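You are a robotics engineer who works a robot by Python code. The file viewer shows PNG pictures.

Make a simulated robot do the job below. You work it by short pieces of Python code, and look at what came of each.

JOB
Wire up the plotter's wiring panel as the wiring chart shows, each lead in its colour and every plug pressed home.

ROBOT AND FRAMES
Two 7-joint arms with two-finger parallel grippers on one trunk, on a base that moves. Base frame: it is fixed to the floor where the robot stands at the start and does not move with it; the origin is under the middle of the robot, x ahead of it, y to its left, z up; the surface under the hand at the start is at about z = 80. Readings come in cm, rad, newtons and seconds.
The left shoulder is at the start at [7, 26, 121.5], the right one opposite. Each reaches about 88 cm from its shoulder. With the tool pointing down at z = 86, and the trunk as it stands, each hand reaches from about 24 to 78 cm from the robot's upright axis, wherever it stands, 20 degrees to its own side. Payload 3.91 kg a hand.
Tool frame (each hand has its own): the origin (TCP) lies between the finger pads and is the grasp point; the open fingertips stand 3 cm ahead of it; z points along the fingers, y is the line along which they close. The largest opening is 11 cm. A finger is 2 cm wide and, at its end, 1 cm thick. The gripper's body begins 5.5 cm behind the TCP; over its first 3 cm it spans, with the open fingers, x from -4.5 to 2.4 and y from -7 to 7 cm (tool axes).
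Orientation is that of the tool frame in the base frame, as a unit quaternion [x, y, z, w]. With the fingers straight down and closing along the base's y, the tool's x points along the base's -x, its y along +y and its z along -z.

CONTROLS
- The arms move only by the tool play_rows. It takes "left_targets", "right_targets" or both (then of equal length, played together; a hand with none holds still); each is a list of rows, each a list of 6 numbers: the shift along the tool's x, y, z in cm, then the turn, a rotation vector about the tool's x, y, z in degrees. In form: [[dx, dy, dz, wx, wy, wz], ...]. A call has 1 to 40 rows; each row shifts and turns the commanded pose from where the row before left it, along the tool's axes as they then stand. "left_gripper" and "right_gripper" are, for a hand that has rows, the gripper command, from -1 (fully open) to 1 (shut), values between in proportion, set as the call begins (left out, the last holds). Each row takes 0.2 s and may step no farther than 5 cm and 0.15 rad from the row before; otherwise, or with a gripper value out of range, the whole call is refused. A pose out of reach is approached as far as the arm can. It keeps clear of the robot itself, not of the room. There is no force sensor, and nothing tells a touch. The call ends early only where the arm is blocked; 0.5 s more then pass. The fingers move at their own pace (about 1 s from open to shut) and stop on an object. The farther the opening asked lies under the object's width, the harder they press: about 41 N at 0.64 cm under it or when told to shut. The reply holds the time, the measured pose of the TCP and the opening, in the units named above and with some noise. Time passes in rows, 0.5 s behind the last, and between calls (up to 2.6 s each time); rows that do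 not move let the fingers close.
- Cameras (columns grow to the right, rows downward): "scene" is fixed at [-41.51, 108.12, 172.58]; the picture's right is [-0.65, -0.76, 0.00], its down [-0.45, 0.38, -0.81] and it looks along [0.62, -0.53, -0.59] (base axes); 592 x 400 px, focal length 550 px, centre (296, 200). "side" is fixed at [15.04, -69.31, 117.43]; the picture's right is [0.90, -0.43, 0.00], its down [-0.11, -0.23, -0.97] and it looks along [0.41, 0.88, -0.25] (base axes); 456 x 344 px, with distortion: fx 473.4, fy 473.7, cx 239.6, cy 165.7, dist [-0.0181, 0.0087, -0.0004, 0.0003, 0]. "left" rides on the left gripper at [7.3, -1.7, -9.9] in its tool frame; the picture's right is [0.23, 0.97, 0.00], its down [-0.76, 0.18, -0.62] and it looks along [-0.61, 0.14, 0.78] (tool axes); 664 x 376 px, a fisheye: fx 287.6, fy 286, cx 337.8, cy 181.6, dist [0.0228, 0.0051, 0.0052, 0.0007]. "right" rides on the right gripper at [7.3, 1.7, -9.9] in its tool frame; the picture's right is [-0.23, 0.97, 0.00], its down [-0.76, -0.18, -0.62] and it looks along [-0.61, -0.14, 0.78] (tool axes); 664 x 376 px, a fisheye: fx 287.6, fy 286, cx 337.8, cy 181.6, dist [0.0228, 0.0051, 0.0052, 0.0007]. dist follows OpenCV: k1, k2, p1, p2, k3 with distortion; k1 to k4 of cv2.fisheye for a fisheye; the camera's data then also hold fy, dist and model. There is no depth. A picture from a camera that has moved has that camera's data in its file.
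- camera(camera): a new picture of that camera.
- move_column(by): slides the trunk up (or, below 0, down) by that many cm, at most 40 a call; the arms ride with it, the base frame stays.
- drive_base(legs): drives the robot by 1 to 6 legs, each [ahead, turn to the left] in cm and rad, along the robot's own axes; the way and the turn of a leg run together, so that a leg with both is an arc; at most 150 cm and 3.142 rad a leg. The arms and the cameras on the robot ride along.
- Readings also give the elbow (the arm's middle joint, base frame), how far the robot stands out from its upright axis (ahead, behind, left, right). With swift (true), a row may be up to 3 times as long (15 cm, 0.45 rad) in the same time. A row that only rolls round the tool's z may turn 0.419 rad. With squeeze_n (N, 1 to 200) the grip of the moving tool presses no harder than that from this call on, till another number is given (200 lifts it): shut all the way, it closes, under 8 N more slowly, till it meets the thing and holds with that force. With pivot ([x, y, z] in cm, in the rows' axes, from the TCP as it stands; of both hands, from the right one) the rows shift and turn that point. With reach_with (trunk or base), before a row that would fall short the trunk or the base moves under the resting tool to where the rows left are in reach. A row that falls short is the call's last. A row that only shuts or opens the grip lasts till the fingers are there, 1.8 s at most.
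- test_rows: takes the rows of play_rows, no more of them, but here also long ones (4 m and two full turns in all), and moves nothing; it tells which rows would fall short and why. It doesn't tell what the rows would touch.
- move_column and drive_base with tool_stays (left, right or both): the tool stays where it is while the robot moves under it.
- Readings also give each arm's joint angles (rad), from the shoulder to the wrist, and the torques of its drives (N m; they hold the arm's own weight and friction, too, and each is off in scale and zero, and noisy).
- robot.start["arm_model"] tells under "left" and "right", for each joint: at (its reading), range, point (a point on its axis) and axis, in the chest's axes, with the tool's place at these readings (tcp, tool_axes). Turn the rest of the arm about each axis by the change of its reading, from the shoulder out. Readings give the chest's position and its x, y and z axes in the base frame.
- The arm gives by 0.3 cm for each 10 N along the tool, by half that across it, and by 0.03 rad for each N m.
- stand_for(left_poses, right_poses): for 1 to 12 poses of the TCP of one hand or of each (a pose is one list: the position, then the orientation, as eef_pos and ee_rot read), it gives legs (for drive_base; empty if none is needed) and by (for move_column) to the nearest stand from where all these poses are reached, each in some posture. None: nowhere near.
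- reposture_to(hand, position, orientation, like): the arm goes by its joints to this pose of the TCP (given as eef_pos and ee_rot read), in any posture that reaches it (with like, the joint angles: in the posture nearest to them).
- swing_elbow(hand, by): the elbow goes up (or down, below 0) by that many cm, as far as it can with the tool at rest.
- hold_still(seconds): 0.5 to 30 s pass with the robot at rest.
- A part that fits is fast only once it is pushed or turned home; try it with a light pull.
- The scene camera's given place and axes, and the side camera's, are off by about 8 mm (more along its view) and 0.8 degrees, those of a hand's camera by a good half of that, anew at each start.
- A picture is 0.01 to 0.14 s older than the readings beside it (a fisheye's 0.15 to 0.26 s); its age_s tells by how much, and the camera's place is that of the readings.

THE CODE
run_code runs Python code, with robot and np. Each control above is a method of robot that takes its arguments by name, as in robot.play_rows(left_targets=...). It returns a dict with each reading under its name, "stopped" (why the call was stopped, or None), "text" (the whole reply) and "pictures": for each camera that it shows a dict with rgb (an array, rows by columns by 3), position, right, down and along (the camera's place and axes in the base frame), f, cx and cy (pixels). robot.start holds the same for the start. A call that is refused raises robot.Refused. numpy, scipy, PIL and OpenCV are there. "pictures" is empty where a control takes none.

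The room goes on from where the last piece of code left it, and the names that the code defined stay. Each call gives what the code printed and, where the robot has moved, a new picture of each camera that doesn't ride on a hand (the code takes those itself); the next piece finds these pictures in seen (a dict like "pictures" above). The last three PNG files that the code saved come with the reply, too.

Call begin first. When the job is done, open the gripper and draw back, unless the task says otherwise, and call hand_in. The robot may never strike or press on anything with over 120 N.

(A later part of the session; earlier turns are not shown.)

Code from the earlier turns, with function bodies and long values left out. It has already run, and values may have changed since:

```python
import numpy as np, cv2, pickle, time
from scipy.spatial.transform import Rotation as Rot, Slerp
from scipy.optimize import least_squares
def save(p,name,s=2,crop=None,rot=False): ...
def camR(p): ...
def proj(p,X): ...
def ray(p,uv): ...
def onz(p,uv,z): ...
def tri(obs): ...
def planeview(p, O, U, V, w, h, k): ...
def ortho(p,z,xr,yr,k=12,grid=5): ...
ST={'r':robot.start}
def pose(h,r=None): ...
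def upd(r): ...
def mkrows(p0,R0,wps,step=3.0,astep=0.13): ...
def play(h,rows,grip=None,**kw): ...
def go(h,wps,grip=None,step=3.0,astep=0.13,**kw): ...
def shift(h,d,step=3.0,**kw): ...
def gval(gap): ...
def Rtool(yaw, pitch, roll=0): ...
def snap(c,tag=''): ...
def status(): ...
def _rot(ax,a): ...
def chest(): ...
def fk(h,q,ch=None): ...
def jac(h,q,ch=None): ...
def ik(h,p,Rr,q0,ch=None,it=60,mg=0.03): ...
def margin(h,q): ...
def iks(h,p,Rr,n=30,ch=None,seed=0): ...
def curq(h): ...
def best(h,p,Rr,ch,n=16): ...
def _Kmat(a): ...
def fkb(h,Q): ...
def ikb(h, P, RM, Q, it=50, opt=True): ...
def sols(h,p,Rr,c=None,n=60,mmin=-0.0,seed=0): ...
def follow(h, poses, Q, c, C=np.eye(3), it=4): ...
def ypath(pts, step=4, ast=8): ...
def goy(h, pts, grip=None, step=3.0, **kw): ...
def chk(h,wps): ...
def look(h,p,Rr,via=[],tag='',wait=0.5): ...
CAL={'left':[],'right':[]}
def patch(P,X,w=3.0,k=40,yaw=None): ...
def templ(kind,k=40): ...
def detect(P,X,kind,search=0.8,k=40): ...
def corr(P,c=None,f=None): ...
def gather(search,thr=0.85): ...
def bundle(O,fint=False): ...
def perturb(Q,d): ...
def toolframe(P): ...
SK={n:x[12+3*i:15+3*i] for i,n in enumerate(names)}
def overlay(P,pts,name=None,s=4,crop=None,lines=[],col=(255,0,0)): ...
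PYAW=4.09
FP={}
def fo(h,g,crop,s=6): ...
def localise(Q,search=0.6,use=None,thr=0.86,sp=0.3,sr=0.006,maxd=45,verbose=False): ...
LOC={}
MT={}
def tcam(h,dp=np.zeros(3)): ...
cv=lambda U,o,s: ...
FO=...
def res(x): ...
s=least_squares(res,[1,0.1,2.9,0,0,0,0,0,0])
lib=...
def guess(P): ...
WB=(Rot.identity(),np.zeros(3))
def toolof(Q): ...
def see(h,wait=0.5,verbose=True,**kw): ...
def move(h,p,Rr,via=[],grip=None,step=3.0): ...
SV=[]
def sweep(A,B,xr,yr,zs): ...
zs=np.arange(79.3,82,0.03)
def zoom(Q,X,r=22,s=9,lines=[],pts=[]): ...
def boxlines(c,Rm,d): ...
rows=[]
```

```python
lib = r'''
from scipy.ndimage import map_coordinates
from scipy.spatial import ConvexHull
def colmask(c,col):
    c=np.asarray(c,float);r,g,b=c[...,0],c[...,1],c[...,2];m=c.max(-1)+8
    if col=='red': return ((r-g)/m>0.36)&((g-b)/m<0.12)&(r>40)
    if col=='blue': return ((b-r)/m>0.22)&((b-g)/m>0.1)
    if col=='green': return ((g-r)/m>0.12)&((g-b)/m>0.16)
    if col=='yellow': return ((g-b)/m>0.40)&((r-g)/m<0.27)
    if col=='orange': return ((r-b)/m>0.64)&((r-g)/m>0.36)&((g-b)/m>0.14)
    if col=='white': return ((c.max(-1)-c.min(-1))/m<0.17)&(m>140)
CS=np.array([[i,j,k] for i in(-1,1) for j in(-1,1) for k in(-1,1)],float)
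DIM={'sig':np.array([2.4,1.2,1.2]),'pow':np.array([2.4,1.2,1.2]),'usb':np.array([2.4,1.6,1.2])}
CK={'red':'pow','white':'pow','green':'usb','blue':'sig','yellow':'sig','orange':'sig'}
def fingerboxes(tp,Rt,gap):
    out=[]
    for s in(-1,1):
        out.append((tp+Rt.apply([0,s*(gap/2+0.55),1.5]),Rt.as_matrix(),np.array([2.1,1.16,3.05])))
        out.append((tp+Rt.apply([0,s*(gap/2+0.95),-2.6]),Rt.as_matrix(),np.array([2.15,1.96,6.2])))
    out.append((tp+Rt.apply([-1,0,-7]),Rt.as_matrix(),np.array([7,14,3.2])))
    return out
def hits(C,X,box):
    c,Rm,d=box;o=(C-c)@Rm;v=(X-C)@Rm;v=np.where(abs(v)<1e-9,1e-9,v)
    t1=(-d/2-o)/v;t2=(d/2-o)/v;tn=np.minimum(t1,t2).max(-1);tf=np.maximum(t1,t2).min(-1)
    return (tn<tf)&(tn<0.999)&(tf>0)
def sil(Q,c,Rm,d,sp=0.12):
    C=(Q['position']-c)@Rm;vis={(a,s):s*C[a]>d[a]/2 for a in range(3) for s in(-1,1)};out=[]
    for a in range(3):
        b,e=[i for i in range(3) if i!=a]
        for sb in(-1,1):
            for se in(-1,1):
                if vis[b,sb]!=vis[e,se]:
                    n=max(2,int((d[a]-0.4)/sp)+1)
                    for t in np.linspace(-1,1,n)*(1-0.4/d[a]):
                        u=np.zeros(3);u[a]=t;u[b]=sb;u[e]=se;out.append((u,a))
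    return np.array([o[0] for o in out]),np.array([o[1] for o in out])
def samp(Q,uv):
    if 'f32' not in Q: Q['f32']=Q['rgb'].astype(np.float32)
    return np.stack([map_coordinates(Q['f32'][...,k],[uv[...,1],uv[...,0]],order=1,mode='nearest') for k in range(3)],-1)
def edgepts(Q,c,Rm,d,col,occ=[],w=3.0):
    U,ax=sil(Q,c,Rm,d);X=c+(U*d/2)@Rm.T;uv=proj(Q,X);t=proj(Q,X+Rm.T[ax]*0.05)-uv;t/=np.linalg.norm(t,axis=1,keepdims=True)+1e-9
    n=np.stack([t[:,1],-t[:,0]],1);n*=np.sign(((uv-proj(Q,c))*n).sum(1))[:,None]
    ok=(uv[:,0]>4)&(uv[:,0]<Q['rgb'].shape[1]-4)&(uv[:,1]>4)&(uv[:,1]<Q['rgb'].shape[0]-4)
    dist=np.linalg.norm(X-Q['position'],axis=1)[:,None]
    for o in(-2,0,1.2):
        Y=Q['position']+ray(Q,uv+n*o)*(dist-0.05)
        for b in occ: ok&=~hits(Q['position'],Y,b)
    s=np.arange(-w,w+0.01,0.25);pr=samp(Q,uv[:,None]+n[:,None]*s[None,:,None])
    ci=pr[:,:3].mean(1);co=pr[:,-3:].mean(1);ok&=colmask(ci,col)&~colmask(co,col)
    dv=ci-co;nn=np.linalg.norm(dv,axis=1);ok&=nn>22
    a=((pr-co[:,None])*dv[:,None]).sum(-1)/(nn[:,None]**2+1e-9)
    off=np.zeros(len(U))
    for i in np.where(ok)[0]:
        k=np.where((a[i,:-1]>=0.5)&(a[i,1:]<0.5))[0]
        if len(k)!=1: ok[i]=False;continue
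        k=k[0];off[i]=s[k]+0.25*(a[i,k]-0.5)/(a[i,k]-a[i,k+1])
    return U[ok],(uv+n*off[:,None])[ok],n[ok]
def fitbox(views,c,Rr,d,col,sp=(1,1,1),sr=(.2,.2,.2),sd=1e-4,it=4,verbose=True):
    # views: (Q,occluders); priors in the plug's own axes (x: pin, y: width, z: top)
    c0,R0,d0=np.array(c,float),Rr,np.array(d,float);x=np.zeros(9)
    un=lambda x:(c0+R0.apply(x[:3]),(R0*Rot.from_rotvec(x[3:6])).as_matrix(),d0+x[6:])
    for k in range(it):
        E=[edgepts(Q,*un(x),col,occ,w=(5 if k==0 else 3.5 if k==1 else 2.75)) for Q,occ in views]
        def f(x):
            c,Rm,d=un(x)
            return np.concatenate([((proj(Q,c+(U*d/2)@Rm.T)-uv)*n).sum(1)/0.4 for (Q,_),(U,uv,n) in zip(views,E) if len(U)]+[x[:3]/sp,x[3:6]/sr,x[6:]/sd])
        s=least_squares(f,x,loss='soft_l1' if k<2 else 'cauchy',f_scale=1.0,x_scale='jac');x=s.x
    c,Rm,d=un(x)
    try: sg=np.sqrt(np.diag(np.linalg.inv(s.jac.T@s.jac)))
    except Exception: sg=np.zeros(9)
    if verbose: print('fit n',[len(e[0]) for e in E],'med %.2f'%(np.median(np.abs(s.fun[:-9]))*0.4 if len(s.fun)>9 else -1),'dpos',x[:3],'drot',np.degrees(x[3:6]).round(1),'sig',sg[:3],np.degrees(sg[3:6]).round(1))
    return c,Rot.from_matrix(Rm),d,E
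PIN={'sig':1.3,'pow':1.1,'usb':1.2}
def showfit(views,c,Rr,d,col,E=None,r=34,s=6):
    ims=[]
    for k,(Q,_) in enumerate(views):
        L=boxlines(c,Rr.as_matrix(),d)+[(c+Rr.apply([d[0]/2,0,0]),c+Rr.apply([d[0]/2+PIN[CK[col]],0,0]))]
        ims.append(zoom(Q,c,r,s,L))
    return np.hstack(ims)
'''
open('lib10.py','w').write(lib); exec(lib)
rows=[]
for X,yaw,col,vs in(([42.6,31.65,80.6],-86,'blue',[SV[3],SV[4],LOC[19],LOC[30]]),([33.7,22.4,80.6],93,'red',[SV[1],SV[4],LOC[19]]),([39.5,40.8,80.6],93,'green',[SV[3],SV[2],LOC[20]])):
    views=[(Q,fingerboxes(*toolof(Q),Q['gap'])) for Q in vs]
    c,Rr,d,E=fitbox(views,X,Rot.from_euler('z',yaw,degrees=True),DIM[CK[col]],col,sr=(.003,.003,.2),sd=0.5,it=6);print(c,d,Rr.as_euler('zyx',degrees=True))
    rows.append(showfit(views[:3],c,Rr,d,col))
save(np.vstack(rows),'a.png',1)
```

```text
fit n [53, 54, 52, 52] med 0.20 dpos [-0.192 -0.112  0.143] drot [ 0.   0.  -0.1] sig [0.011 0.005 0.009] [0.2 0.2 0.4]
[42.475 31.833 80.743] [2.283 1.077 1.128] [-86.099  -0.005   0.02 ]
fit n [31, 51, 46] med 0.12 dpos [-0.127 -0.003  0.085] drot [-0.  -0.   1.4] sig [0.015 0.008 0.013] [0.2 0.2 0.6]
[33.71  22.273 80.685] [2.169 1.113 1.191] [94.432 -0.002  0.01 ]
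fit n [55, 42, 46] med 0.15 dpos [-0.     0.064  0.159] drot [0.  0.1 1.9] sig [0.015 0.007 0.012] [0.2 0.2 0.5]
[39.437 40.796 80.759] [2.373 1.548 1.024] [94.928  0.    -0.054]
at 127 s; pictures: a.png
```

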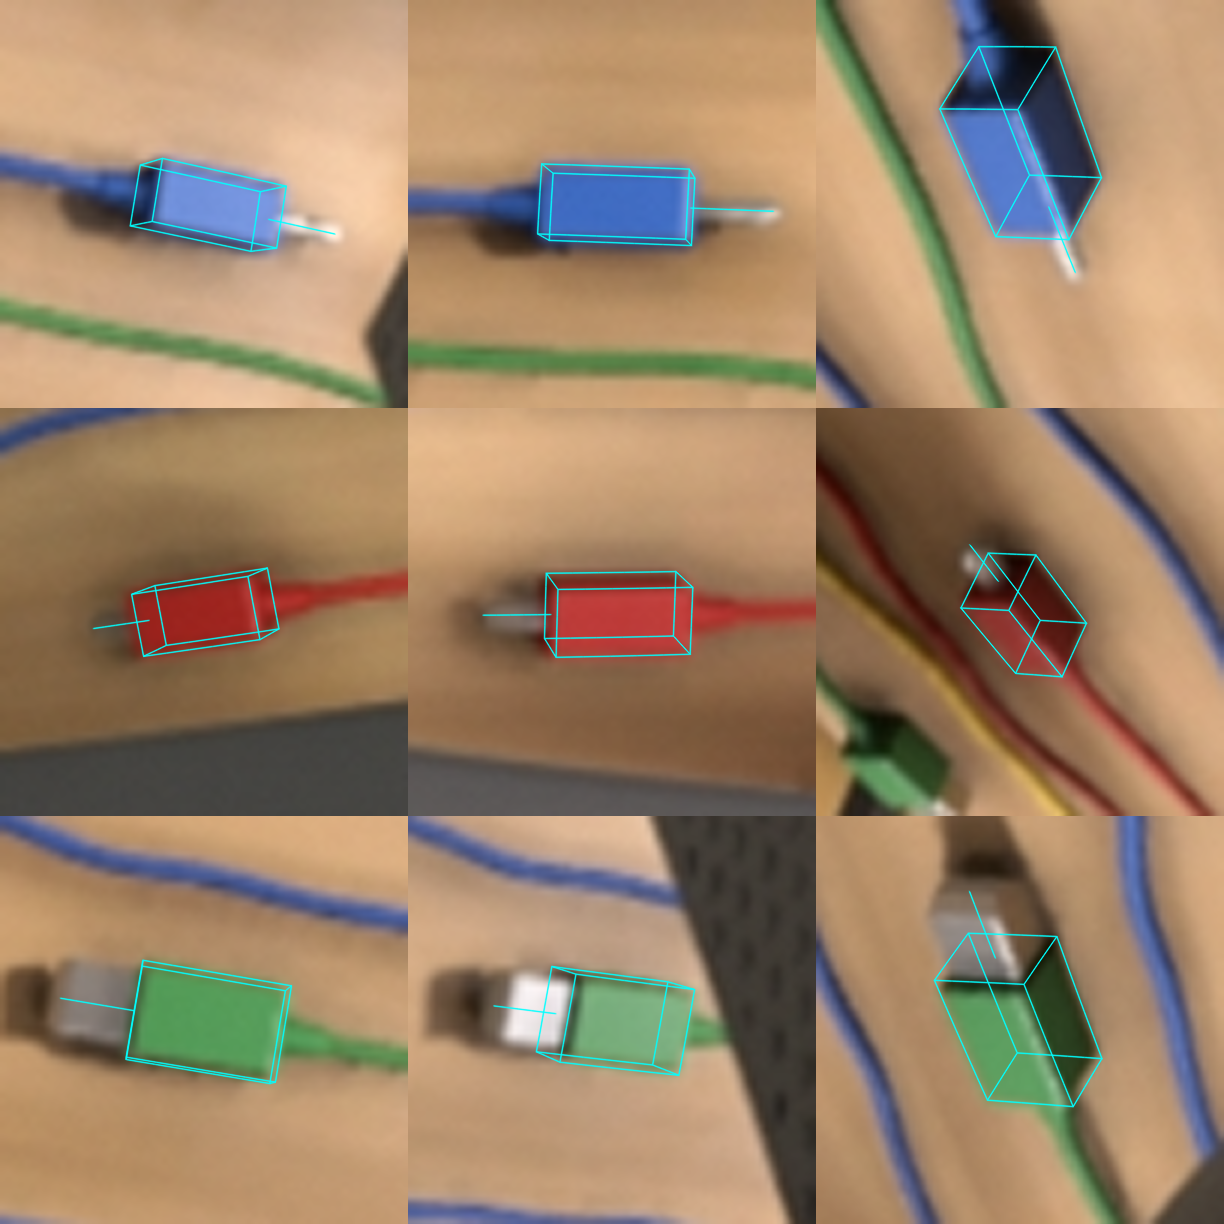

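```python
DIM={'sig':np.array([2.3,1.1,1.12]),'pow':np.array([2.3,1.12,1.15]),'usb':np.array([2.33,1.53,1.1])}
ZT=80.12
move('left',[44,60,102],Rtool(184,-35))
move('right',[58,30,93],Rtool(190,-48),via=[([50,15,100],Rtool(190,-45))])
Q=see('right',verbose=False);p0,R0=toolof(Q);pr=pose('right')[0];cum=np.zeros(3)
for d in [(0,0,0),(0,0,0),(.05,0,0),(.05,0,0),(.1,0,0),(-.1,0,0),(-.1,0,0),(0,.1,0),(0,.1,0),(0,-.1,0),(0,-.1,0),(0,0,-.5),(0,0,-.5),(0,0,-.5),(0,0,-.5),(0,0,1),(0,0,-1)]:
    shift('right',d);cum+=d;Q=see('right',verbose=False);p,Rr=toolof(Q);tip=p+Rr.apply([-2,0,3.5])-R0.apply([-2,0,3.5])
    print(cum,'err vis',tip-p0-cum,'rot',np.degrees((Rr*R0.inv()).as_rotvec()).round(2),'err read',pose('right')[0]-pr-cum,Q['nobs'],curq('right'))
```

```text
[0. 0. 0.] err vis [-0.007 -0.02   0.004] rot [ 0.01  0.01 -0.  ] err read [ 0.    0.01 -0.01] 11 [ 1.435  0.024 -2.042  1.429 -0.712 -0.845 -0.51 ]
[0. 0. 0.] err vis [-0.009 -0.013  0.   ] rot [ 0.    0.01 -0.  ] err read [ 0.    0.01 -0.01] 11 [ 1.435  0.024 -2.042  1.429 -0.712 -0.845 -0.51 ]
[0.05 0.   0.  ] err vis [ 0.041 -0.071 -0.014] rot [0.03 0.06 0.  ] err read [ 0.13 -0.01  0.04] 10 [ 1.436  0.026 -2.044  1.426 -0.709 -0.843 -0.513]
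[0.1 0.  0. ] err vis [ 0.01  -0.057 -0.137] rot [ 0.02  0.05 -0.  ] err read [-0.02 -0.06 -0.13] 10 [ 1.435  0.024 -2.047  1.422 -0.705 -0.841 -0.515]
[0.2 0.  0. ] err vis [ 0.064 -0.103 -0.091] rot [ 0.02  0.03 -0.  ] err read [ 0.09 -0.01 -0.04] 10 [ 1.435  0.024 -2.047  1.419 -0.702 -0.838 -0.52 ]
[0.1 0.  0. ] err vis [ 0.159 -0.102 -0.096] rot [ 0.02  0.03 -0.  ] err read [ 0.18 -0.01 -0.04] 10 [ 1.435  0.024 -2.047  1.419 -0.702 -0.838 -0.52 ]
[0. 0. 0.] err vis [ 0.127 -0.094 -0.224] rot [ 0. -0. -0.] err read [ 0.22 -0.09 -0.32] 10 [ 1.433  0.024 -2.047  1.421 -0.702 -0.841 -0.518]
[0.  0.1 0. ] err vis [ 0.131 -0.195 -0.218] rot [ 0.   -0.01 -0.01] err read [ 0.22 -0.19 -0.31] 10 [ 1.433  0.024 -2.047  1.421 -0.702 -0.841 -0.518]
[0.  0.2 0. ] err vis [ 0.137 -0.134 -0.135] rot [0.01 0.   0.  ] err read [ 0.2  -0.07 -0.19] 10 [ 1.433  0.021 -2.046  1.419 -0.705 -0.841 -0.517]
[0.  0.1 0. ] err vis [ 0.09  -0.098 -0.156] rot [ 0.01  0.01 -0.01] err read [ 0.14 -0.06 -0.12] 9 [ 1.433  0.023 -2.046  1.422 -0.705 -0.843 -0.517]
[0. 0. 0.] err vis [ 0.074 -0.204 -0.099] rot [ 0.02  0.02 -0.  ] err read [ 0.15 -0.14  0.  ] 10 [ 1.435  0.028 -2.046  1.428 -0.705 -0.843 -0.517]
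[ 0.   0.  -0.5] err vis [ 0.107 -0.173 -0.128] rot [0.01 0.01 0.  ] err read [ 0.22 -0.18 -0.2 ] 10 [ 1.426  0.024 -2.054  1.415 -0.688 -0.843 -0.525]
[ 0.  0. -1.] err vis [ 0.076 -0.217 -0.08 ] rot [0.04 0.02 0.  ] err read [ 0.1  -0.13 -0.08] 11 [ 1.419  0.024 -2.063  1.408 -0.674 -0.843 -0.532]
[ 0.   0.  -1.5] err vis [ 0.109 -0.176 -0.083] rot [0.01 0.01 0.01] err read [ 0.12 -0.18 -0.05] 11 [ 1.412  0.019 -2.072  1.398 -0.658 -0.841 -0.541]
[ 0.  0. -2.] err vis [ 0.051 -0.219 -0.101] rot [ 0.03 -0.01 -0.  ] err read [ 0.08 -0.24 -0.07] 12 [ 1.403  0.017 -2.08   1.389 -0.641 -0.843 -0.55 ]
[ 0.  0. -1.] err vis [ 0.093 -0.21  -0.066] rot [ 0.03  0.03 -0.01] err read [ 0.12 -0.19 -0.11] 10 [ 1.417  0.024 -2.059  1.41  -0.674 -0.845 -0.536]
[ 0.  0. -2.] err vis [ 0.034 -0.252 -0.081] rot [0.02 0.   0.  ] err read [-0.06 -0.34  0.04] 12 [ 1.403  0.021 -2.077  1.393 -0.642 -0.845 -0.552]
at 152 s; pictures: scene, side
```

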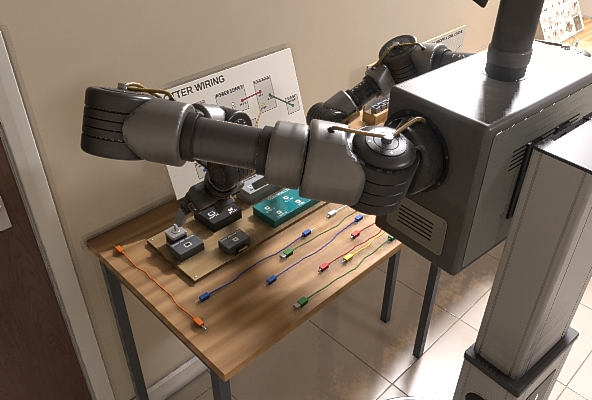

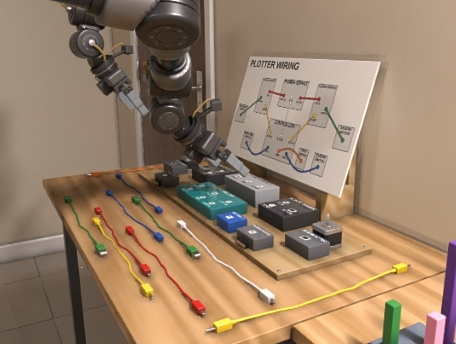

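```python
lib = r'''
def occl(Q,others=[]):
    return fingerboxes(*toolof(Q),Q['gap'])+others
def coarse(Q,col,xy,theta,z=None,r=3.0):
    z=ZT+1.0 if z is None else z;k=20
    im=ortho(Q,z,(xy[0]-r,xy[0]+r),(xy[1]-r,xy[1]+r),k,0);m=colmask(im,col).astype(np.uint8)
    m=cv2.morphologyEx(m,cv2.MORPH_CLOSE,np.ones((3,3),np.uint8))
    m=cv2.morphologyEx(m,cv2.MORPH_OPEN,cv2.getStructuringElement(cv2.MORPH_ELLIPSE,(17,17)))
    n,lab,st,ce=cv2.connectedComponentsWithStats(m)
    if n<2: raise Exception('no plug found')
    i=1+np.argmin(np.linalg.norm(ce[1:]-r*k,axis=1));j,ii=np.where(lab==i);P=np.stack([xy[0]+r-j/k,xy[1]+r-ii/k],1)
    c=P.mean(0);v=np.linalg.svd(P-c,full_matrices=False)[2][0];a=np.degrees(np.arctan2(v[1],v[0]))
    a=theta+(a-theta+90)%180-90
    return c,a
def flatplug(views,col,xy,theta,auto=True,name=None,sz=0.02,st=0.01):
    if auto: xy,theta=coarse(views[0],col,xy,theta)
    V=[(Q,occl(Q)) for Q in views]
    c,Rr,d,E=fitbox(V,[xy[0],xy[1],ZT+0.6],Rot.from_euler('z',theta,degrees=True),DIM[CK[col]],col,sp=(1,1,sz),sr=(st,st,.15),it=5)
    v=Rr.apply([1,0,0]);a=np.degrees(np.arctan2(v[1],v[0]));a=theta+(a-theta+180)%360-180
    print('plug',c,'theta %.1f'%a,'rise %.1f'%np.degrees(np.arcsin(v[2])))
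    if name: save(showfit(V,c,Rr,d,col,r=40,s=5),name,1)
    return c,a
def pickpose(c,theta,beta=42,back=0.6,clear=0.2,z0=None):
    d=np.array([np.cos(np.radians(theta)),np.sin(np.radians(theta)),0]);Rt=Rtool(theta,beta)
    G=np.array([c[0],c[1],(ZT if z0 is None else z0)+clear])-back*d
    return G-Rt.apply([1,0,2.93]),Rt
def w2r(p,Rr):
    A,b=WB;return A.inv().apply(np.array(p,float)-b),A.inv()*Rr
def mv(h,wps,grip=None,step=3.0,test=True):
    wps=[w2r(*w) for w in wps]
    if test:
        p0,R0=pose(h);k=max(1,int(np.ceil(len(wps)/14)));t=chk(h,wps[::-1][::k][::-1])
        if not t.startswith('every row'): raise Exception('NOT OK '+t)
    r=go(h,wps,grip,step=step)
    e=np.linalg.norm(pose(h)[0]-wps[-1][0])
    if e>0.7: print('MISSED by %.1f'%e,r['text'][-600:])
    return r
def wpose(h):
    A,b=WB;p,Rr=pose(h);return A.apply(p)+b,A*Rr
def yp(h):
    # yaw and pitch of the tool as it stands
    p,Rr=wpose(h);y=Rr.apply([0,1,0]);yaw=np.degrees(np.arctan2(-y[0],y[1]));z=Rr.apply([0,0,1])
    return p,yaw,np.degrees(np.arctan2(z[0]*np.cos(np.radians(yaw))+z[1]*np.sin(np.radians(yaw)),-z[2]))
def sweepto(h,pts,grip=None,step=3.0):
    # pts: (p,yaw,pitch); yaw runs in 0..360 with 180 = camera forward
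    p,y,t=yp(h);y=y%360
    if h=='left' and y<60: y+=360
    if h=='right' and y>300: y-=360
    return mv(h,ypath([(p,y,t)]+pts,step=step,ast=7)[1:],grip,step=step+0.01)
def rel(h,Q,p,Rr,grip=None,step=3.0):
    # move so that the tool, seen at Q, gets to (p,Rr)
    p0,R0=toolof(Q);return play(h,mkrows(p0,R0,[(p,Rr)],step),grip)
'''
open('lib11.py','w').write(lib); exec(lib)
sweepto('right',[([34,36,95],180,-35)],grip=-1)
Qt=see('right')
c,th=flatplug([Qt],'red',(30,37.8),94,name='a.png')
pp,Rp=pickpose(c,th)
sweepto('right',[(pp+[0,0,9],th+30,10),(pp+[0,0,4],th,42)],grip=gval(2.5))
Q=see('right')
c2,th2=flatplug([Q],'red',c[:2],th,auto=False,name='b.png')
save(Q,'c.png',rot=True)
status()
```

```text
right 2 err [0. 0.] shift [ 0.042  0.08  -0.042] turn [-0.048  0.034  0.01 ]
fit n [38] med 0.11 dpos [ 0.086 -0.002 -0.004] drot [ 0.1 -0.1  0.1] sig [0.016 0.011 0.021] [0.6 0.6 0.9]
plug [29.832 37.32  80.716] theta 95.1 rise 0.1
Traceback (most recent call last):
  File "code29", line 60, in <module>
    sweepto('right',[(pp+[0,0,9],th+30,10),(pp+[0,0,4],th,42)],grip=gval(2.5))
    ~~~~~~~^^^^^^^^^^^^^^^^^^^^^^^^^^^^^^^^^^^^^^^^^^^^^^^^^^^^^^^^^^^^^^^^^^^
Exception: NOT OK right hand would fall short: row 1, 2, 3, 4, 5, 6, 7, 8, 9 (row 1: joint 6 at its end (1 is at the shoulder); short by 0.4 cm and 0.105 rad; another posture of the arm reaches the last pose; with reach_with the robot looks for a place from which the rows are in reach)
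at 156 s; pictures: scene, side, a.png
```

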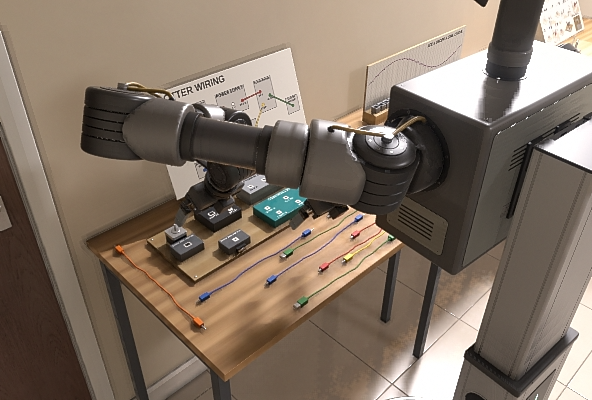

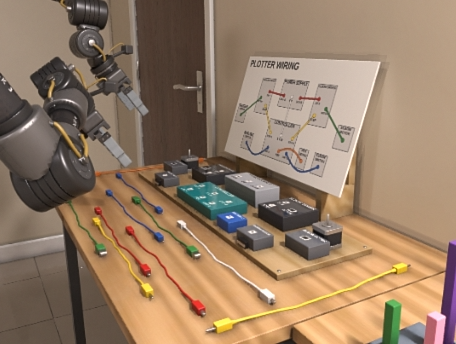

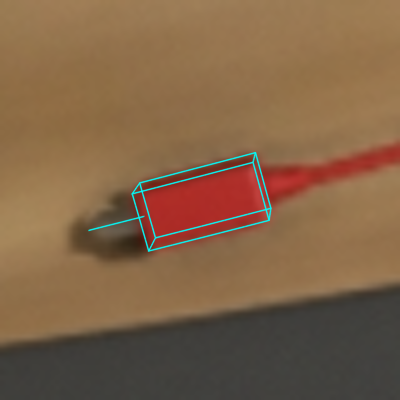

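```python
status()
p,Rr=pose('right')
for s_ in sols('right',p,Rr,mmin=-0.3): print(s_)
print();
for s_ in sols('right',pp,Rp,mmin=-0.1): print(s_)
```

```text
left [ 44.01  60.15 102.15] z [ 0.575  0.037 -0.817] x [0.816 0.051 0.576] gap 11.01 q [1.796, 0.805, -2.155, 2.297, -1.086, -0.764, -0.113] elb [29.63, 81.03, 134.94]
right [34.18 36.2  94.92] z [ 0.574  0.001 -0.819] x [0.819 0.002 0.574] gap 11.0 q [0.483, -0.058, -1.176, 1.937, -0.367, -1.962, -1.635] elb [19.99, 8.49, 98.08]
t 156.0 chest [-5.5, 29.56, 130.48] base [-5.52, 29.78, -0.009]
(array([ 0.615, -0.016, -1.383,  1.946,  0.005, -1.956, -1.773]), np.float64(0.05066508260664615), array([23.58 ,  6.918, 99.954]))
(array([ 0.884, -0.037, -1.784,  1.924,  0.72 , -1.992, -2.031]), np.float64(0.01504704693797354), array([ 30.035,   7.668, 106.06 ]))
(array([ 0.367, -0.138, -0.983,  1.924, -0.726, -1.993, -1.508]), np.float64(0.014225275840678453), array([16.256, 11.084, 96.436]))
(array([ 1.616, -0.503, -2.134,  1.853, -1.46 , -0.546,  0.887]), np.float64(-0.10192960970245707), array([ 33.359,  23.751, 130.272]))
(array([-0.071, -0.697, -0.819,  1.823,  1.674, -0.64 ,  1.895]), np.float64(-0.2953017726052582), array([  1.655,  29.483, 102.828]))

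(array([ 0.889,  0.313, -1.647,  1.744, -0.633, -0.335,  0.906]), np.float64(0.7141656374781435), array([ 29.745,  -5.471, 107.01 ]))
(array([ 0.017, -0.466, -0.342,  1.651,  1.343, -1.854, -2.632]), np.float64(-0.06506599824880727), array([ 4.918, 21.381, 97.202]))
at 156 s; pictures: none, as the robot has not moved
```

```python
lib = r'''
def spheres(h,Q):
    # rough spheres of the arm, readings frame; Q (n,7)
    c,C=chest();p,Rm,pts,axs=fkb(h,np.atleast_2d(Q));p=p@C.T+c;Rm=C@Rm;pts=pts@C.T+c;sg=-1 if h=='left' else 1
    L=[([0,0,2],1.6),([0,0,-2],3),([-1,0,-7.5],4),([0,5.3,-7],2.6),([0,-5.3,-7],2.6),([7.6,sg*1.7,-10.3],2.2),([0,0,-12],4.5),([0,0,-19],5.5)]
    S=[p+Rm@np.array(o,float) for o,r in L]+[pts[:,4],(pts[:,4]+pts[:,3])/2,pts[:,3],(pts[:,3]+pts[:,1])/2]
    return np.stack(S,1),np.array([r for o,r in L]+[5.5,5.5,8,6.5])
def clearance(h,Q):
    S,r=spheres(h,Q);A,b=WB;W=S@A.as_matrix().T+b
    Pn=(W-SK['P5'])@Rot.from_euler('z',PYAW,degrees=True).as_matrix();u,v,z=Pn[...,0],Pn[...,1],W[...,2]
    def box(u0,u1,v0,v1,z1): return np.sqrt(np.maximum(np.maximum(u0-u,u-u1),0)**2+np.maximum(np.maximum(v0-v,v-v1),0)**2+np.maximum(z-z1,0)**2)
    tab=box(-42,30,-150,47,ZT)-r;pan=box(-16,5,-35,35,85.5)-r
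    chart=np.where(abs(v)<27+r,(6.0+0.33*np.maximum(z-88,0)-u)*0.95,15-u)-r
    pegs=box(-12,14,-100,-56,95)-r
    o='left' if h=='right' else 'right';S2,r2=spheres(o,curq(o))
    oth=(np.linalg.norm(S[:,:,None]-S2[0][None,None],axis=-1)-r[:,None]-r2[None]).min()
    return dict(table=round(tab.min(),1),panel=round(pan.min(),1),chart=round(chart.min(),1),pegs=round(pegs.min(),1),other=round(oth,1))
def goodq(h,p,Rr,q0=None):
    c,C=chest();q0=curq(h) if q0 is None else np.array(q0)
    seeds=np.array([q0,[1.3,0.4,-1.9,1.6,-0.6,-0.7,-0.5],[0.9,0.3,-1.65,1.7,-0.6,-0.3,0.9],[1.4,0.3,-2.2,1.3,-1.1,0.6,-0.3]])
    Q,e,mg=ikb(h,(C.T@(np.array(p,float)-c))[None],(C.T@Rr.as_matrix())[None],seeds,it=40)
    sc=np.minimum(mg,0.35)-0.05*np.abs(Q-q0).max(1)-0.5*np.maximum(np.abs(Q[:,5])-1.25,0)-9*(e>0.1)-1*(Q[:,2]>0)-1*(Q[:,0]<0)
    i=np.argmax(sc)
    if e[i]>0.1 or mg[i]<0.01: raise Exception('no posture %s %.2f %.2f'%(Q[i],e[i],mg[i]))
    return Q[i],mg[i]
def jgo(h,p,Rr,q=None,minc=0.5,dry=False):
    p,Rr=w2r(p,Rr)
    if q is None: q,mg=goodq(h,p,Rr)
    cl=clearance(h,np.linspace(curq(h),q,25));print('jgo',h,q,'m %.2f'%margin(h,q).min(),cl)
    if dry: return q
    if min(cl.values())<minc: raise Exception('too close')
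    return upd(robot.reposture_to(hand=h,position=list(map(float,p)),orientation=list(map(float,Rr.as_quat())),like=list(map(float,q))))
'''
open('lib12.py','w').write(lib); exec(lib)
jgo('right',pp+[0,0,13],Rtool(th,35))
mv('right',[(pp+[0,0,4],Rp)],grip=gval(2.5))
Q=see('right')
c2,th2=flatplug([Q],'red',c[:2],th,auto=False,name='b.png')
save(Q,'c.png',rot=True)
status()
```

```text
jgo right [ 1.352  0.22  -1.79   2.048 -0.785 -0.346  1.516] m 0.47 {'table': np.float64(10.0), 'panel': np.float64(12.4), 'chart': np.float64(31.0), 'pegs': np.float64(31.9), 'other': np.float64(8.4)}
right no sockets seen
fit n [55] med 0.29 dpos [-0.217  0.057 -0.002] drot [-3.8  2.  -3.2] sig [0.034 0.008 0.02 ] [0.8 0.8 0.4]
plug [29.794 37.098 80.718] theta 91.9 rise -1.8
left [ 44.01  60.15 102.15] z [ 0.573  0.038 -0.819] x [0.817 0.053 0.574] gap 11.01 q [1.799, 0.805, -2.155, 2.299, -1.087, -0.761, -0.11] elb [29.63, 81.03, 134.94]
right [30.03 35.56 87.27] z [-0.056  0.664 -0.746] x [ 0.066 -0.743 -0.666] gap 2.43 q [1.107, 0.298, -1.848, 1.868, -0.522, -0.332, 1.115] elb [34.18, -5.04, 113.34]
t 161.6 chest [-5.61, 29.68, 130.49] base [-5.52, 29.78, -0.009]
at 162 s; pictures: scene, side, b.png, c.png
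```

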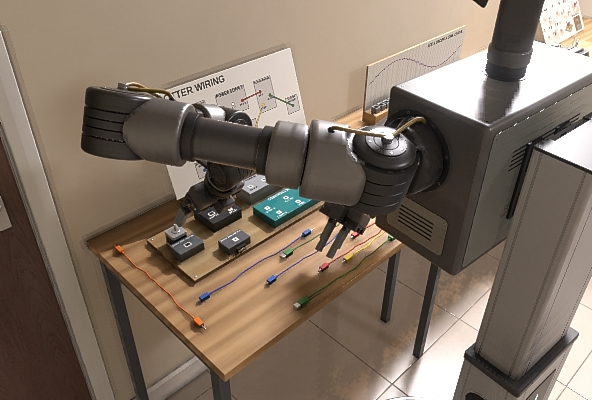

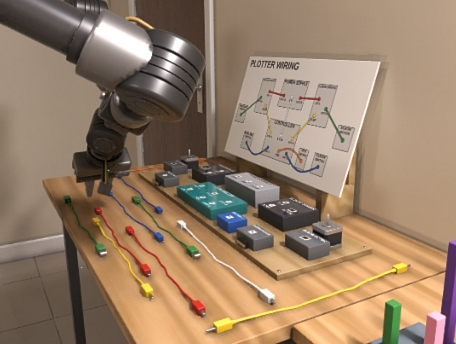

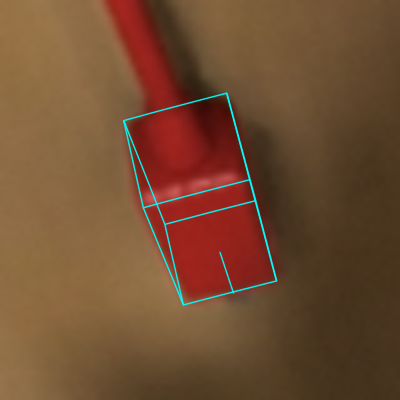

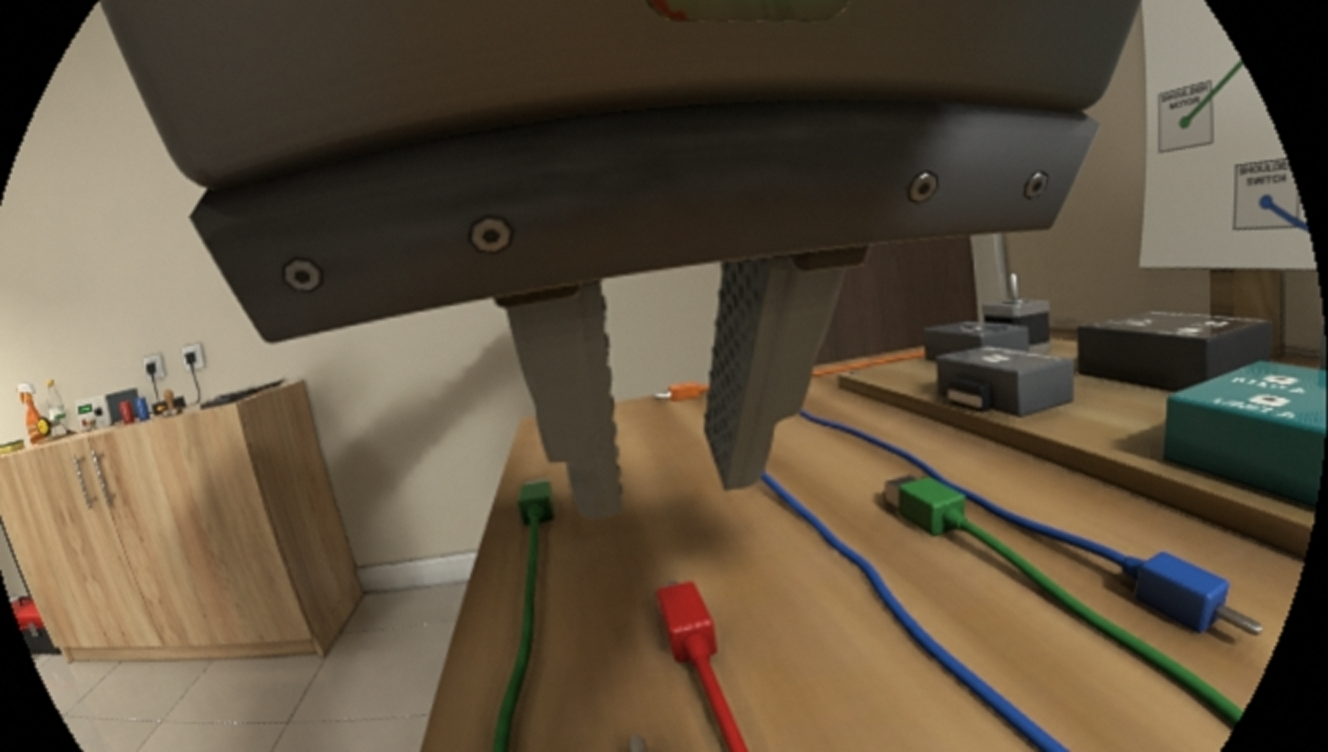

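```python
src=open('lib10.py').read()
src=src.replace("U,ax=sil(Q,c,Rm,d);X=c+(U*d/2)@Rm.T;uv=proj(Q,X);","d=d-2*BEV[0];U,ax=sil(Q,c,Rm,d);X=c+(U*d/2)@Rm.T;uv=proj(Q,X);")
src=src.replace("    ok=(uv[:,0]>4)","    uv=uv+n*(BEV[0]*Q['f']/np.linalg.norm(X-Q['position'],axis=1))[:,None]\n    ok=(uv[:,0]>4)")
src=src.replace("((proj(Q,c+(U*d/2)@Rm.T)-uv)*n).sum(1)/0.4","(((proj(Q,c+(U*(d/2-BEV[0]))@Rm.T)-uv)*n).sum(1)+BEV[0]*Q['f']/np.linalg.norm(c+(U*d/2)@Rm.T-Q['position'],axis=1))/0.4")
src=src.replace("n=max(2,int((d[a]-0.4)/sp)+1)","n=max(2,int((d[a]-0.2)/sp)+1)").replace("(1-0.4/d[a])","(1-0.2/d[a])")
src="BEV=[0.1]\n"+src
open('lib10.py','w').write(src);exec(src)
Q4=Q
rel('right',Q,pp+[0,0,1.2],Rp);Q=see('right');Q1=Q
print(toolof(Q)[0]-pp)
for bev in(0.0,0.08,0.14,0.2):
    BEV[0]=bev
    for col,X,yaw,vs in(('blue',[42.475,31.83,80.72],-86,[SV[3],SV[4],LOC[19],LOC[30]]),('red',c,th,[Q4]),('red',c,th,[Q1]),('green',[39.44,40.8,80.72],95,[SV[3],SV[2],LOC[20]])):
        cc,Rr,d,E=fitbox([(q,occl(q)) for q in vs],X,Rot.from_euler('z',yaw,degrees=True),DIM[CK[col]],col,sp=(1,1,1 if len(vs)>1 else .01),sr=(.003,.003,.2),sd=0.5,it=6);print('   ',bev,col,cc,d)
save(Q,'c.png',rot=True)
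```

```text
right no sockets seen
[-0.068 -0.028  1.025]
fit n [63, 63, 59, 63] med 0.21 dpos [-0.005 -0.001  0.021] drot [-0.   0.  -0.1] sig [0.009 0.005 0.009] [0.2 0.2 0.3]
    0.0 blue [42.473 31.835 80.741] [2.279 1.077 1.123]
fit n [63] med 0.24 dpos [-0.209  0.038 -0.   ] drot [-0.   0.  -1.6] sig [0.031 0.008 0.01 ] [0.2 0.2 0.8]
    0.0 red [29.813 37.108 80.716] [2.419 1.031 1.018]
fit n [45] med 0.14 dpos [-0.347 -0.018 -0.   ] drot [-0.   0.  -0.3] sig [0.047 0.009 0.01 ] [0.2 0.2 0.6]
    0.0 red [29.88  36.976 80.716] [2.469 0.968 1.002]
fit n [66, 46, 51] med 0.19 dpos [0.008 0.    0.046] drot [0.  0.1 0.1] sig [0.012 0.007 0.012] [0.2 0.2 0.5]
    0.0 green [39.439 40.808 80.766] [2.302 1.533 1.047]
fit n [59, 59, 58, 59] med 0.22 dpos [-0.011 -0.004  0.018] drot [0.  0.  0.1] sig [0.009 0.005 0.009] [0.2 0.2 0.4]
    0.08 blue [42.47  31.841 80.738] [2.324 1.113 1.202]
fit n [57] med 0.18 dpos [-0.197  0.029 -0.   ] drot [-0.   0.  -1.8] sig [0.024 0.007 0.01 ] [0.2 0.2 0.7]
    0.08 red [29.821 37.121 80.716] [2.484 1.047 1.036]
fit n [39] med 0.13 dpos [-0.363 -0.016 -0.   ] drot [-0.   0.  -0.8] sig [0.037 0.008 0.01 ] [0.2 0.2 0.7]
    0.08 red [29.88  36.959 80.716] [2.538 1.005 1.038]
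fit n [64, 43, 48] med 0.16 dpos [0.002 0.001 0.04 ] drot [0. 0. 0.] sig [0.012 0.007 0.012] [0.2 0.2 0.5]
    0.08 green [39.438 40.802 80.76 ] [2.364 1.549 1.138]
fit n [53, 54, 52, 53] med 0.22 dpos [-0.018 -0.002  0.018] drot [0.1 0.  0.1] sig [0.013 0.006 0.009] [0.3 0.2 0.4]
    0.14 blue [42.472 31.848 80.738] [2.358 1.124 1.283]
fit n [53] med 0.22 dpos [-0.206  0.027 -0.   ] drot [-0.   0.  -2.1] sig [0.032 0.007 0.01 ] [0.2 0.2 0.9]
    0.14 red [29.823 37.112 80.716] [2.544 1.064 1.072]
fit n [36] med 0.22 dpos [-0.267 -0.028 -0.   ] drot [-0.   0.  -1.8] sig [0.038 0.009 0.01 ] [0.2 0.2 0.9]
    0.14 red [29.884 37.056 80.716] [2.671 1.05  0.952]
fit n [62, 43, 48] med 0.15 dpos [0.023 0.003 0.036] drot [0.  0.1 0.1] sig [0.011 0.007 0.012] [0.2 0.2 0.5]
    0.14 green [39.435 40.823 80.756] [2.418 1.56  1.213]
fit n [48, 48, 47, 42] med 0.16 dpos [-0.022  0.005  0.025] drot [5. 0. 0.] sig [0.013 0.005 0.009] [1.  0.2 0.4]
    0.2 blue [42.478 31.852 80.745] [2.399 1.176 1.303]
fit n [47] med 0.15 dpos [-0.157  0.017 -0.   ] drot [-0.   0.  -1.9] sig [0.029 0.006 0.01 ] [0.2 0.2 0.7]
    0.2 red [29.829 37.162 80.716] [2.548 1.077 1.062]
fit n [34] med 0.16 dpos [-0.274 -0.03  -0.   ] drot [-0.   0.  -1.9] sig [0.04  0.008 0.01 ] [0.2 0.2 0.9]
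    0.2 red [29.886 37.049 80.716] [2.676 1.068 0.999]
fit n [57, 42, 45] med 0.16 dpos [0.015 0.004 0.034] drot [0.  0.1 0.1] sig [0.011 0.007 0.012] [0.2 0.2 0.5]
    0.2 green [39.435 40.815 80.754] [2.434 1.569 1.288]
at 163 s; pictures: scene, side, c.png
```

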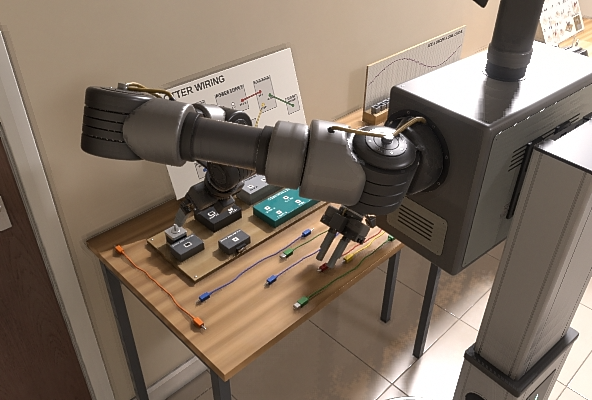

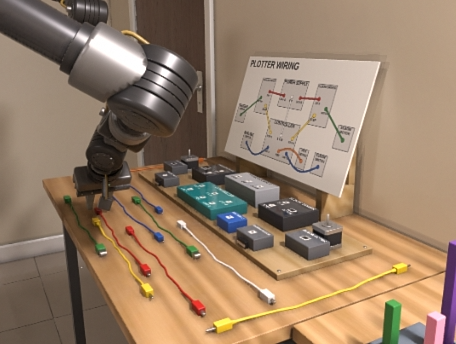

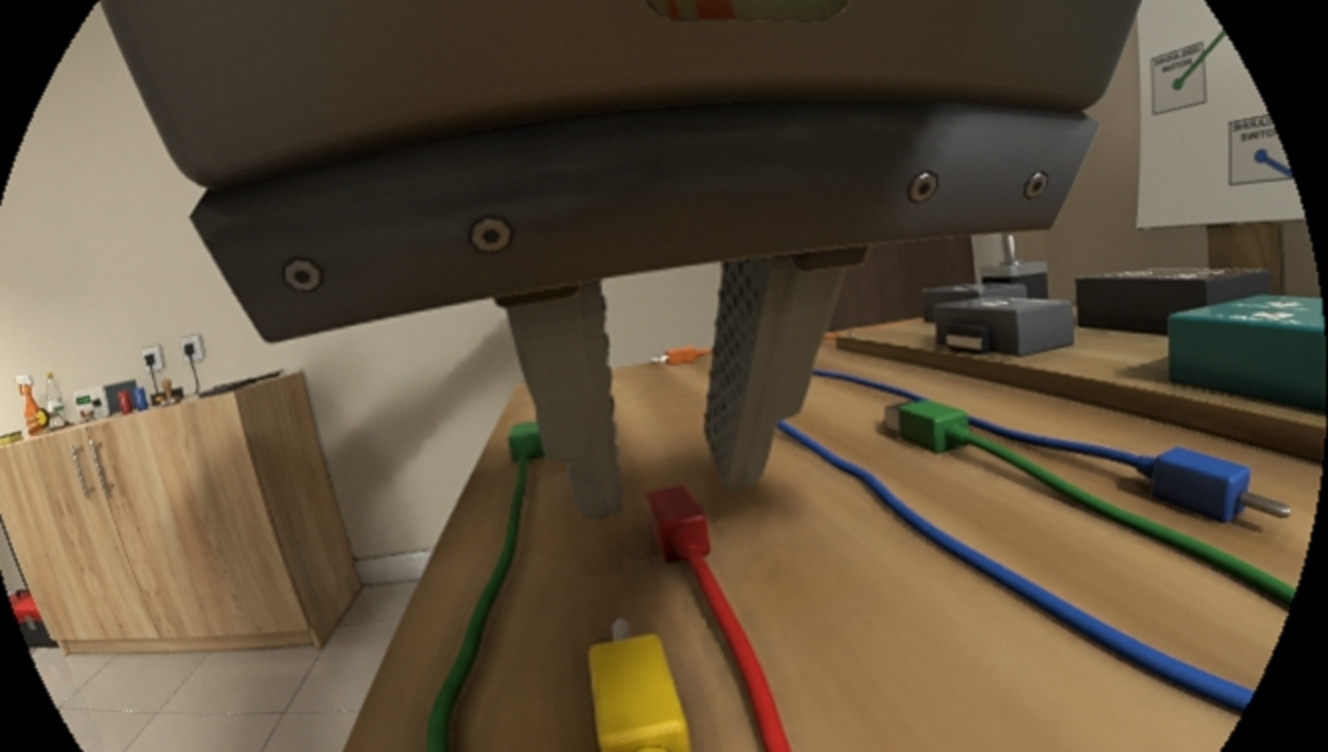

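```python
BEV[0]=0.08;DIM={'sig':np.array([2.36,1.1,1.12]),'pow':np.array([2.38,1.08,1.1]),'usb':np.array([2.37,1.55,1.12])}
rel('right',Q,pp+[0,0,-0.08],Rp,step=0.6);Q0=see('right');print(toolof(Q0)[0]-pp, ST['r']['right_joint torques'])
play('right',[[0]*6],grip=1);Qg=see('right');print('gap',ST['r']['right_finger_gap'],ST['r']['right_joint torques'])
shift('right',[0,0,3],step=1);Qu=see('right');print('gap',ST['r']['right_finger_gap'])
cr=(270,85,400,195)
save(np.hstack([q['rgb'][85:195,270:400] for q in(Q0,Qg,Qu)])[::-1,::-1],'a.png',4)
save(Qu,'c.png',rot=True)
```

```text
right no sockets seen
[ 0.05  0.1  -0.05] [25.62, -1.99, 9.51, 3.04, 1.5, 0.37, 0.02]
right no sockets seen
gap 1.07 [25.55, -1.93, 9.69, 2.82, 1.52, 0.42, 0.02]
right no sockets seen
gap 1.07
at 167 s; pictures: scene, side, a.png, c.png
```

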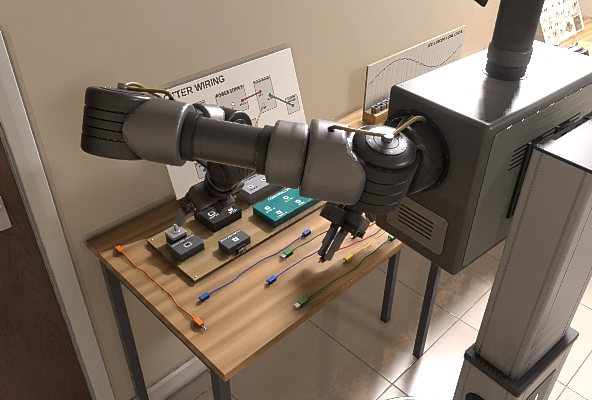

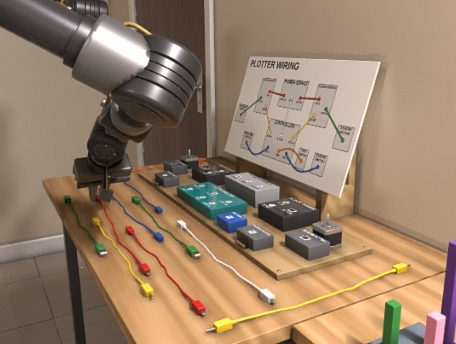

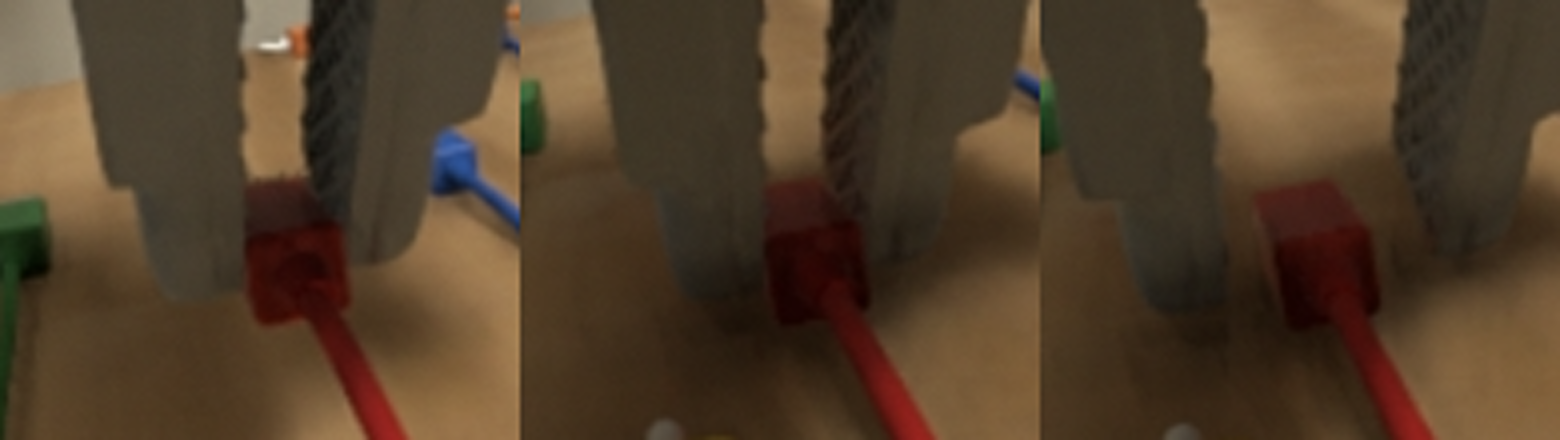

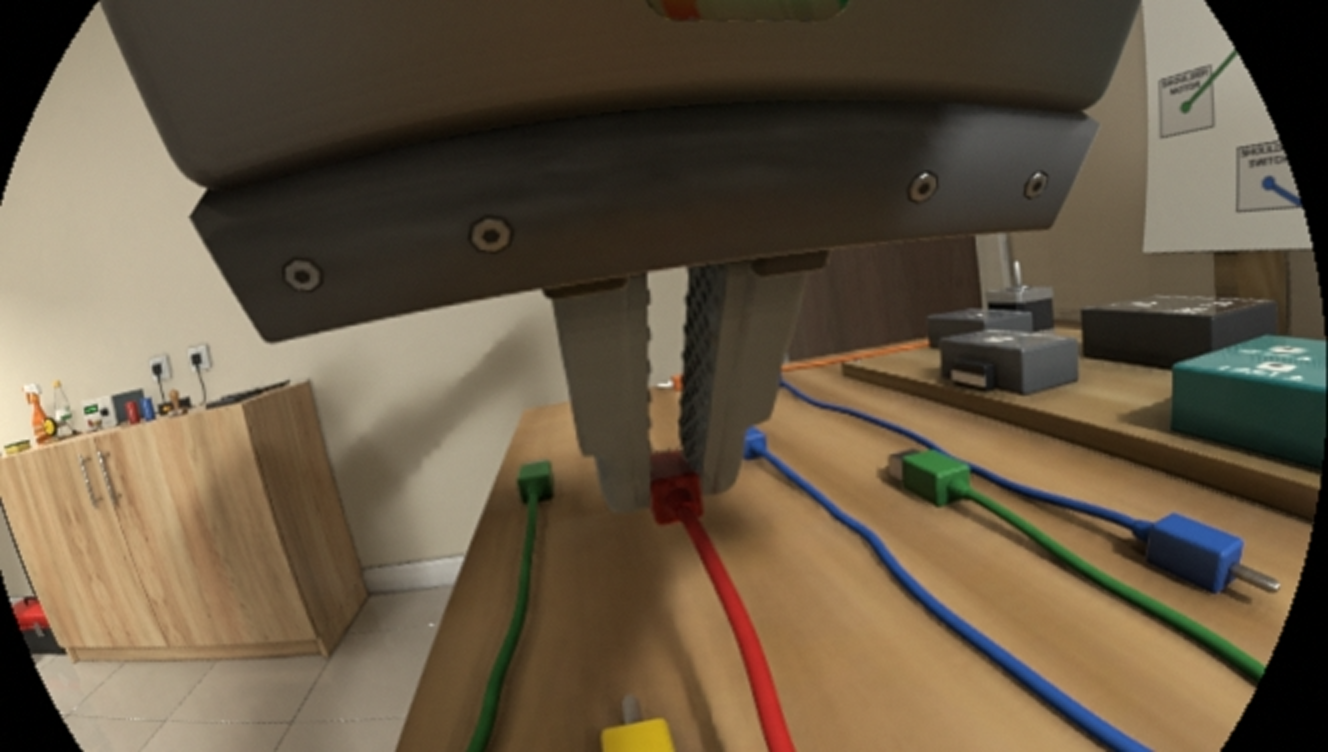

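```python
mv('right',[([32,34,92],Rtool(100,38))])
jgo('right',[42,30,95],Rtool(150,-5))
jgo('right',[54,30,94],Rtool(190,-48))
Q=see('right');save(Q,'a.png')
QL=see('left',wait=0);save(QL,'b.png')
status()
```

```text
jgo right [ 1.678 -0.128 -2.082  1.593 -1.098  0.027  0.661] m 0.27 {'table': np.float64(7.9), 'panel': np.float64(8.0), 'chart': np.float64(25.8), 'pegs': np.float64(30.2), 'other': np.float64(15.7)}
jgo right [ 1.028  0.187 -1.415  1.603 -0.77  -1.216 -1.081] m 0.59 {'table': np.float64(10.1), 'panel': np.float64(5.2), 'chart': np.float64(13.8), 'pegs': np.float64(30.5), 'other': np.float64(10.4)}
right 13 err [0.1  0.08 0.07] shift [-0.013 -0.017  0.052] turn [ 0.067 -0.115  0.014]
left 5 err [0.03 0.02 0.02] shift [ 0.108 -0.    -0.013] turn [ 0.104 -0.005  0.015]
left [ 44.02  60.15 102.15] z [ 0.573  0.038 -0.819] x [0.817 0.053 0.574] gap 11.01 q [1.808, 0.801, -2.171, 2.299, -1.075, -0.763, -0.112] elb [29.65, 80.37, 135.56]
right [54.08 30.   93.89] z [ 0.732  0.125 -0.67 ] x [0.659 0.119 0.743] gap 1.07 q [1.04, 0.185, -1.428, 1.599, -0.785, -1.211, -1.056] elb [34.01, -0.71, 111.56]
t 172.3 chest [-5.5, 29.58, 130.48] base [-5.52, 29.78, -0.009]
at 172 s; pictures: scene, side, a.png, b.png
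```

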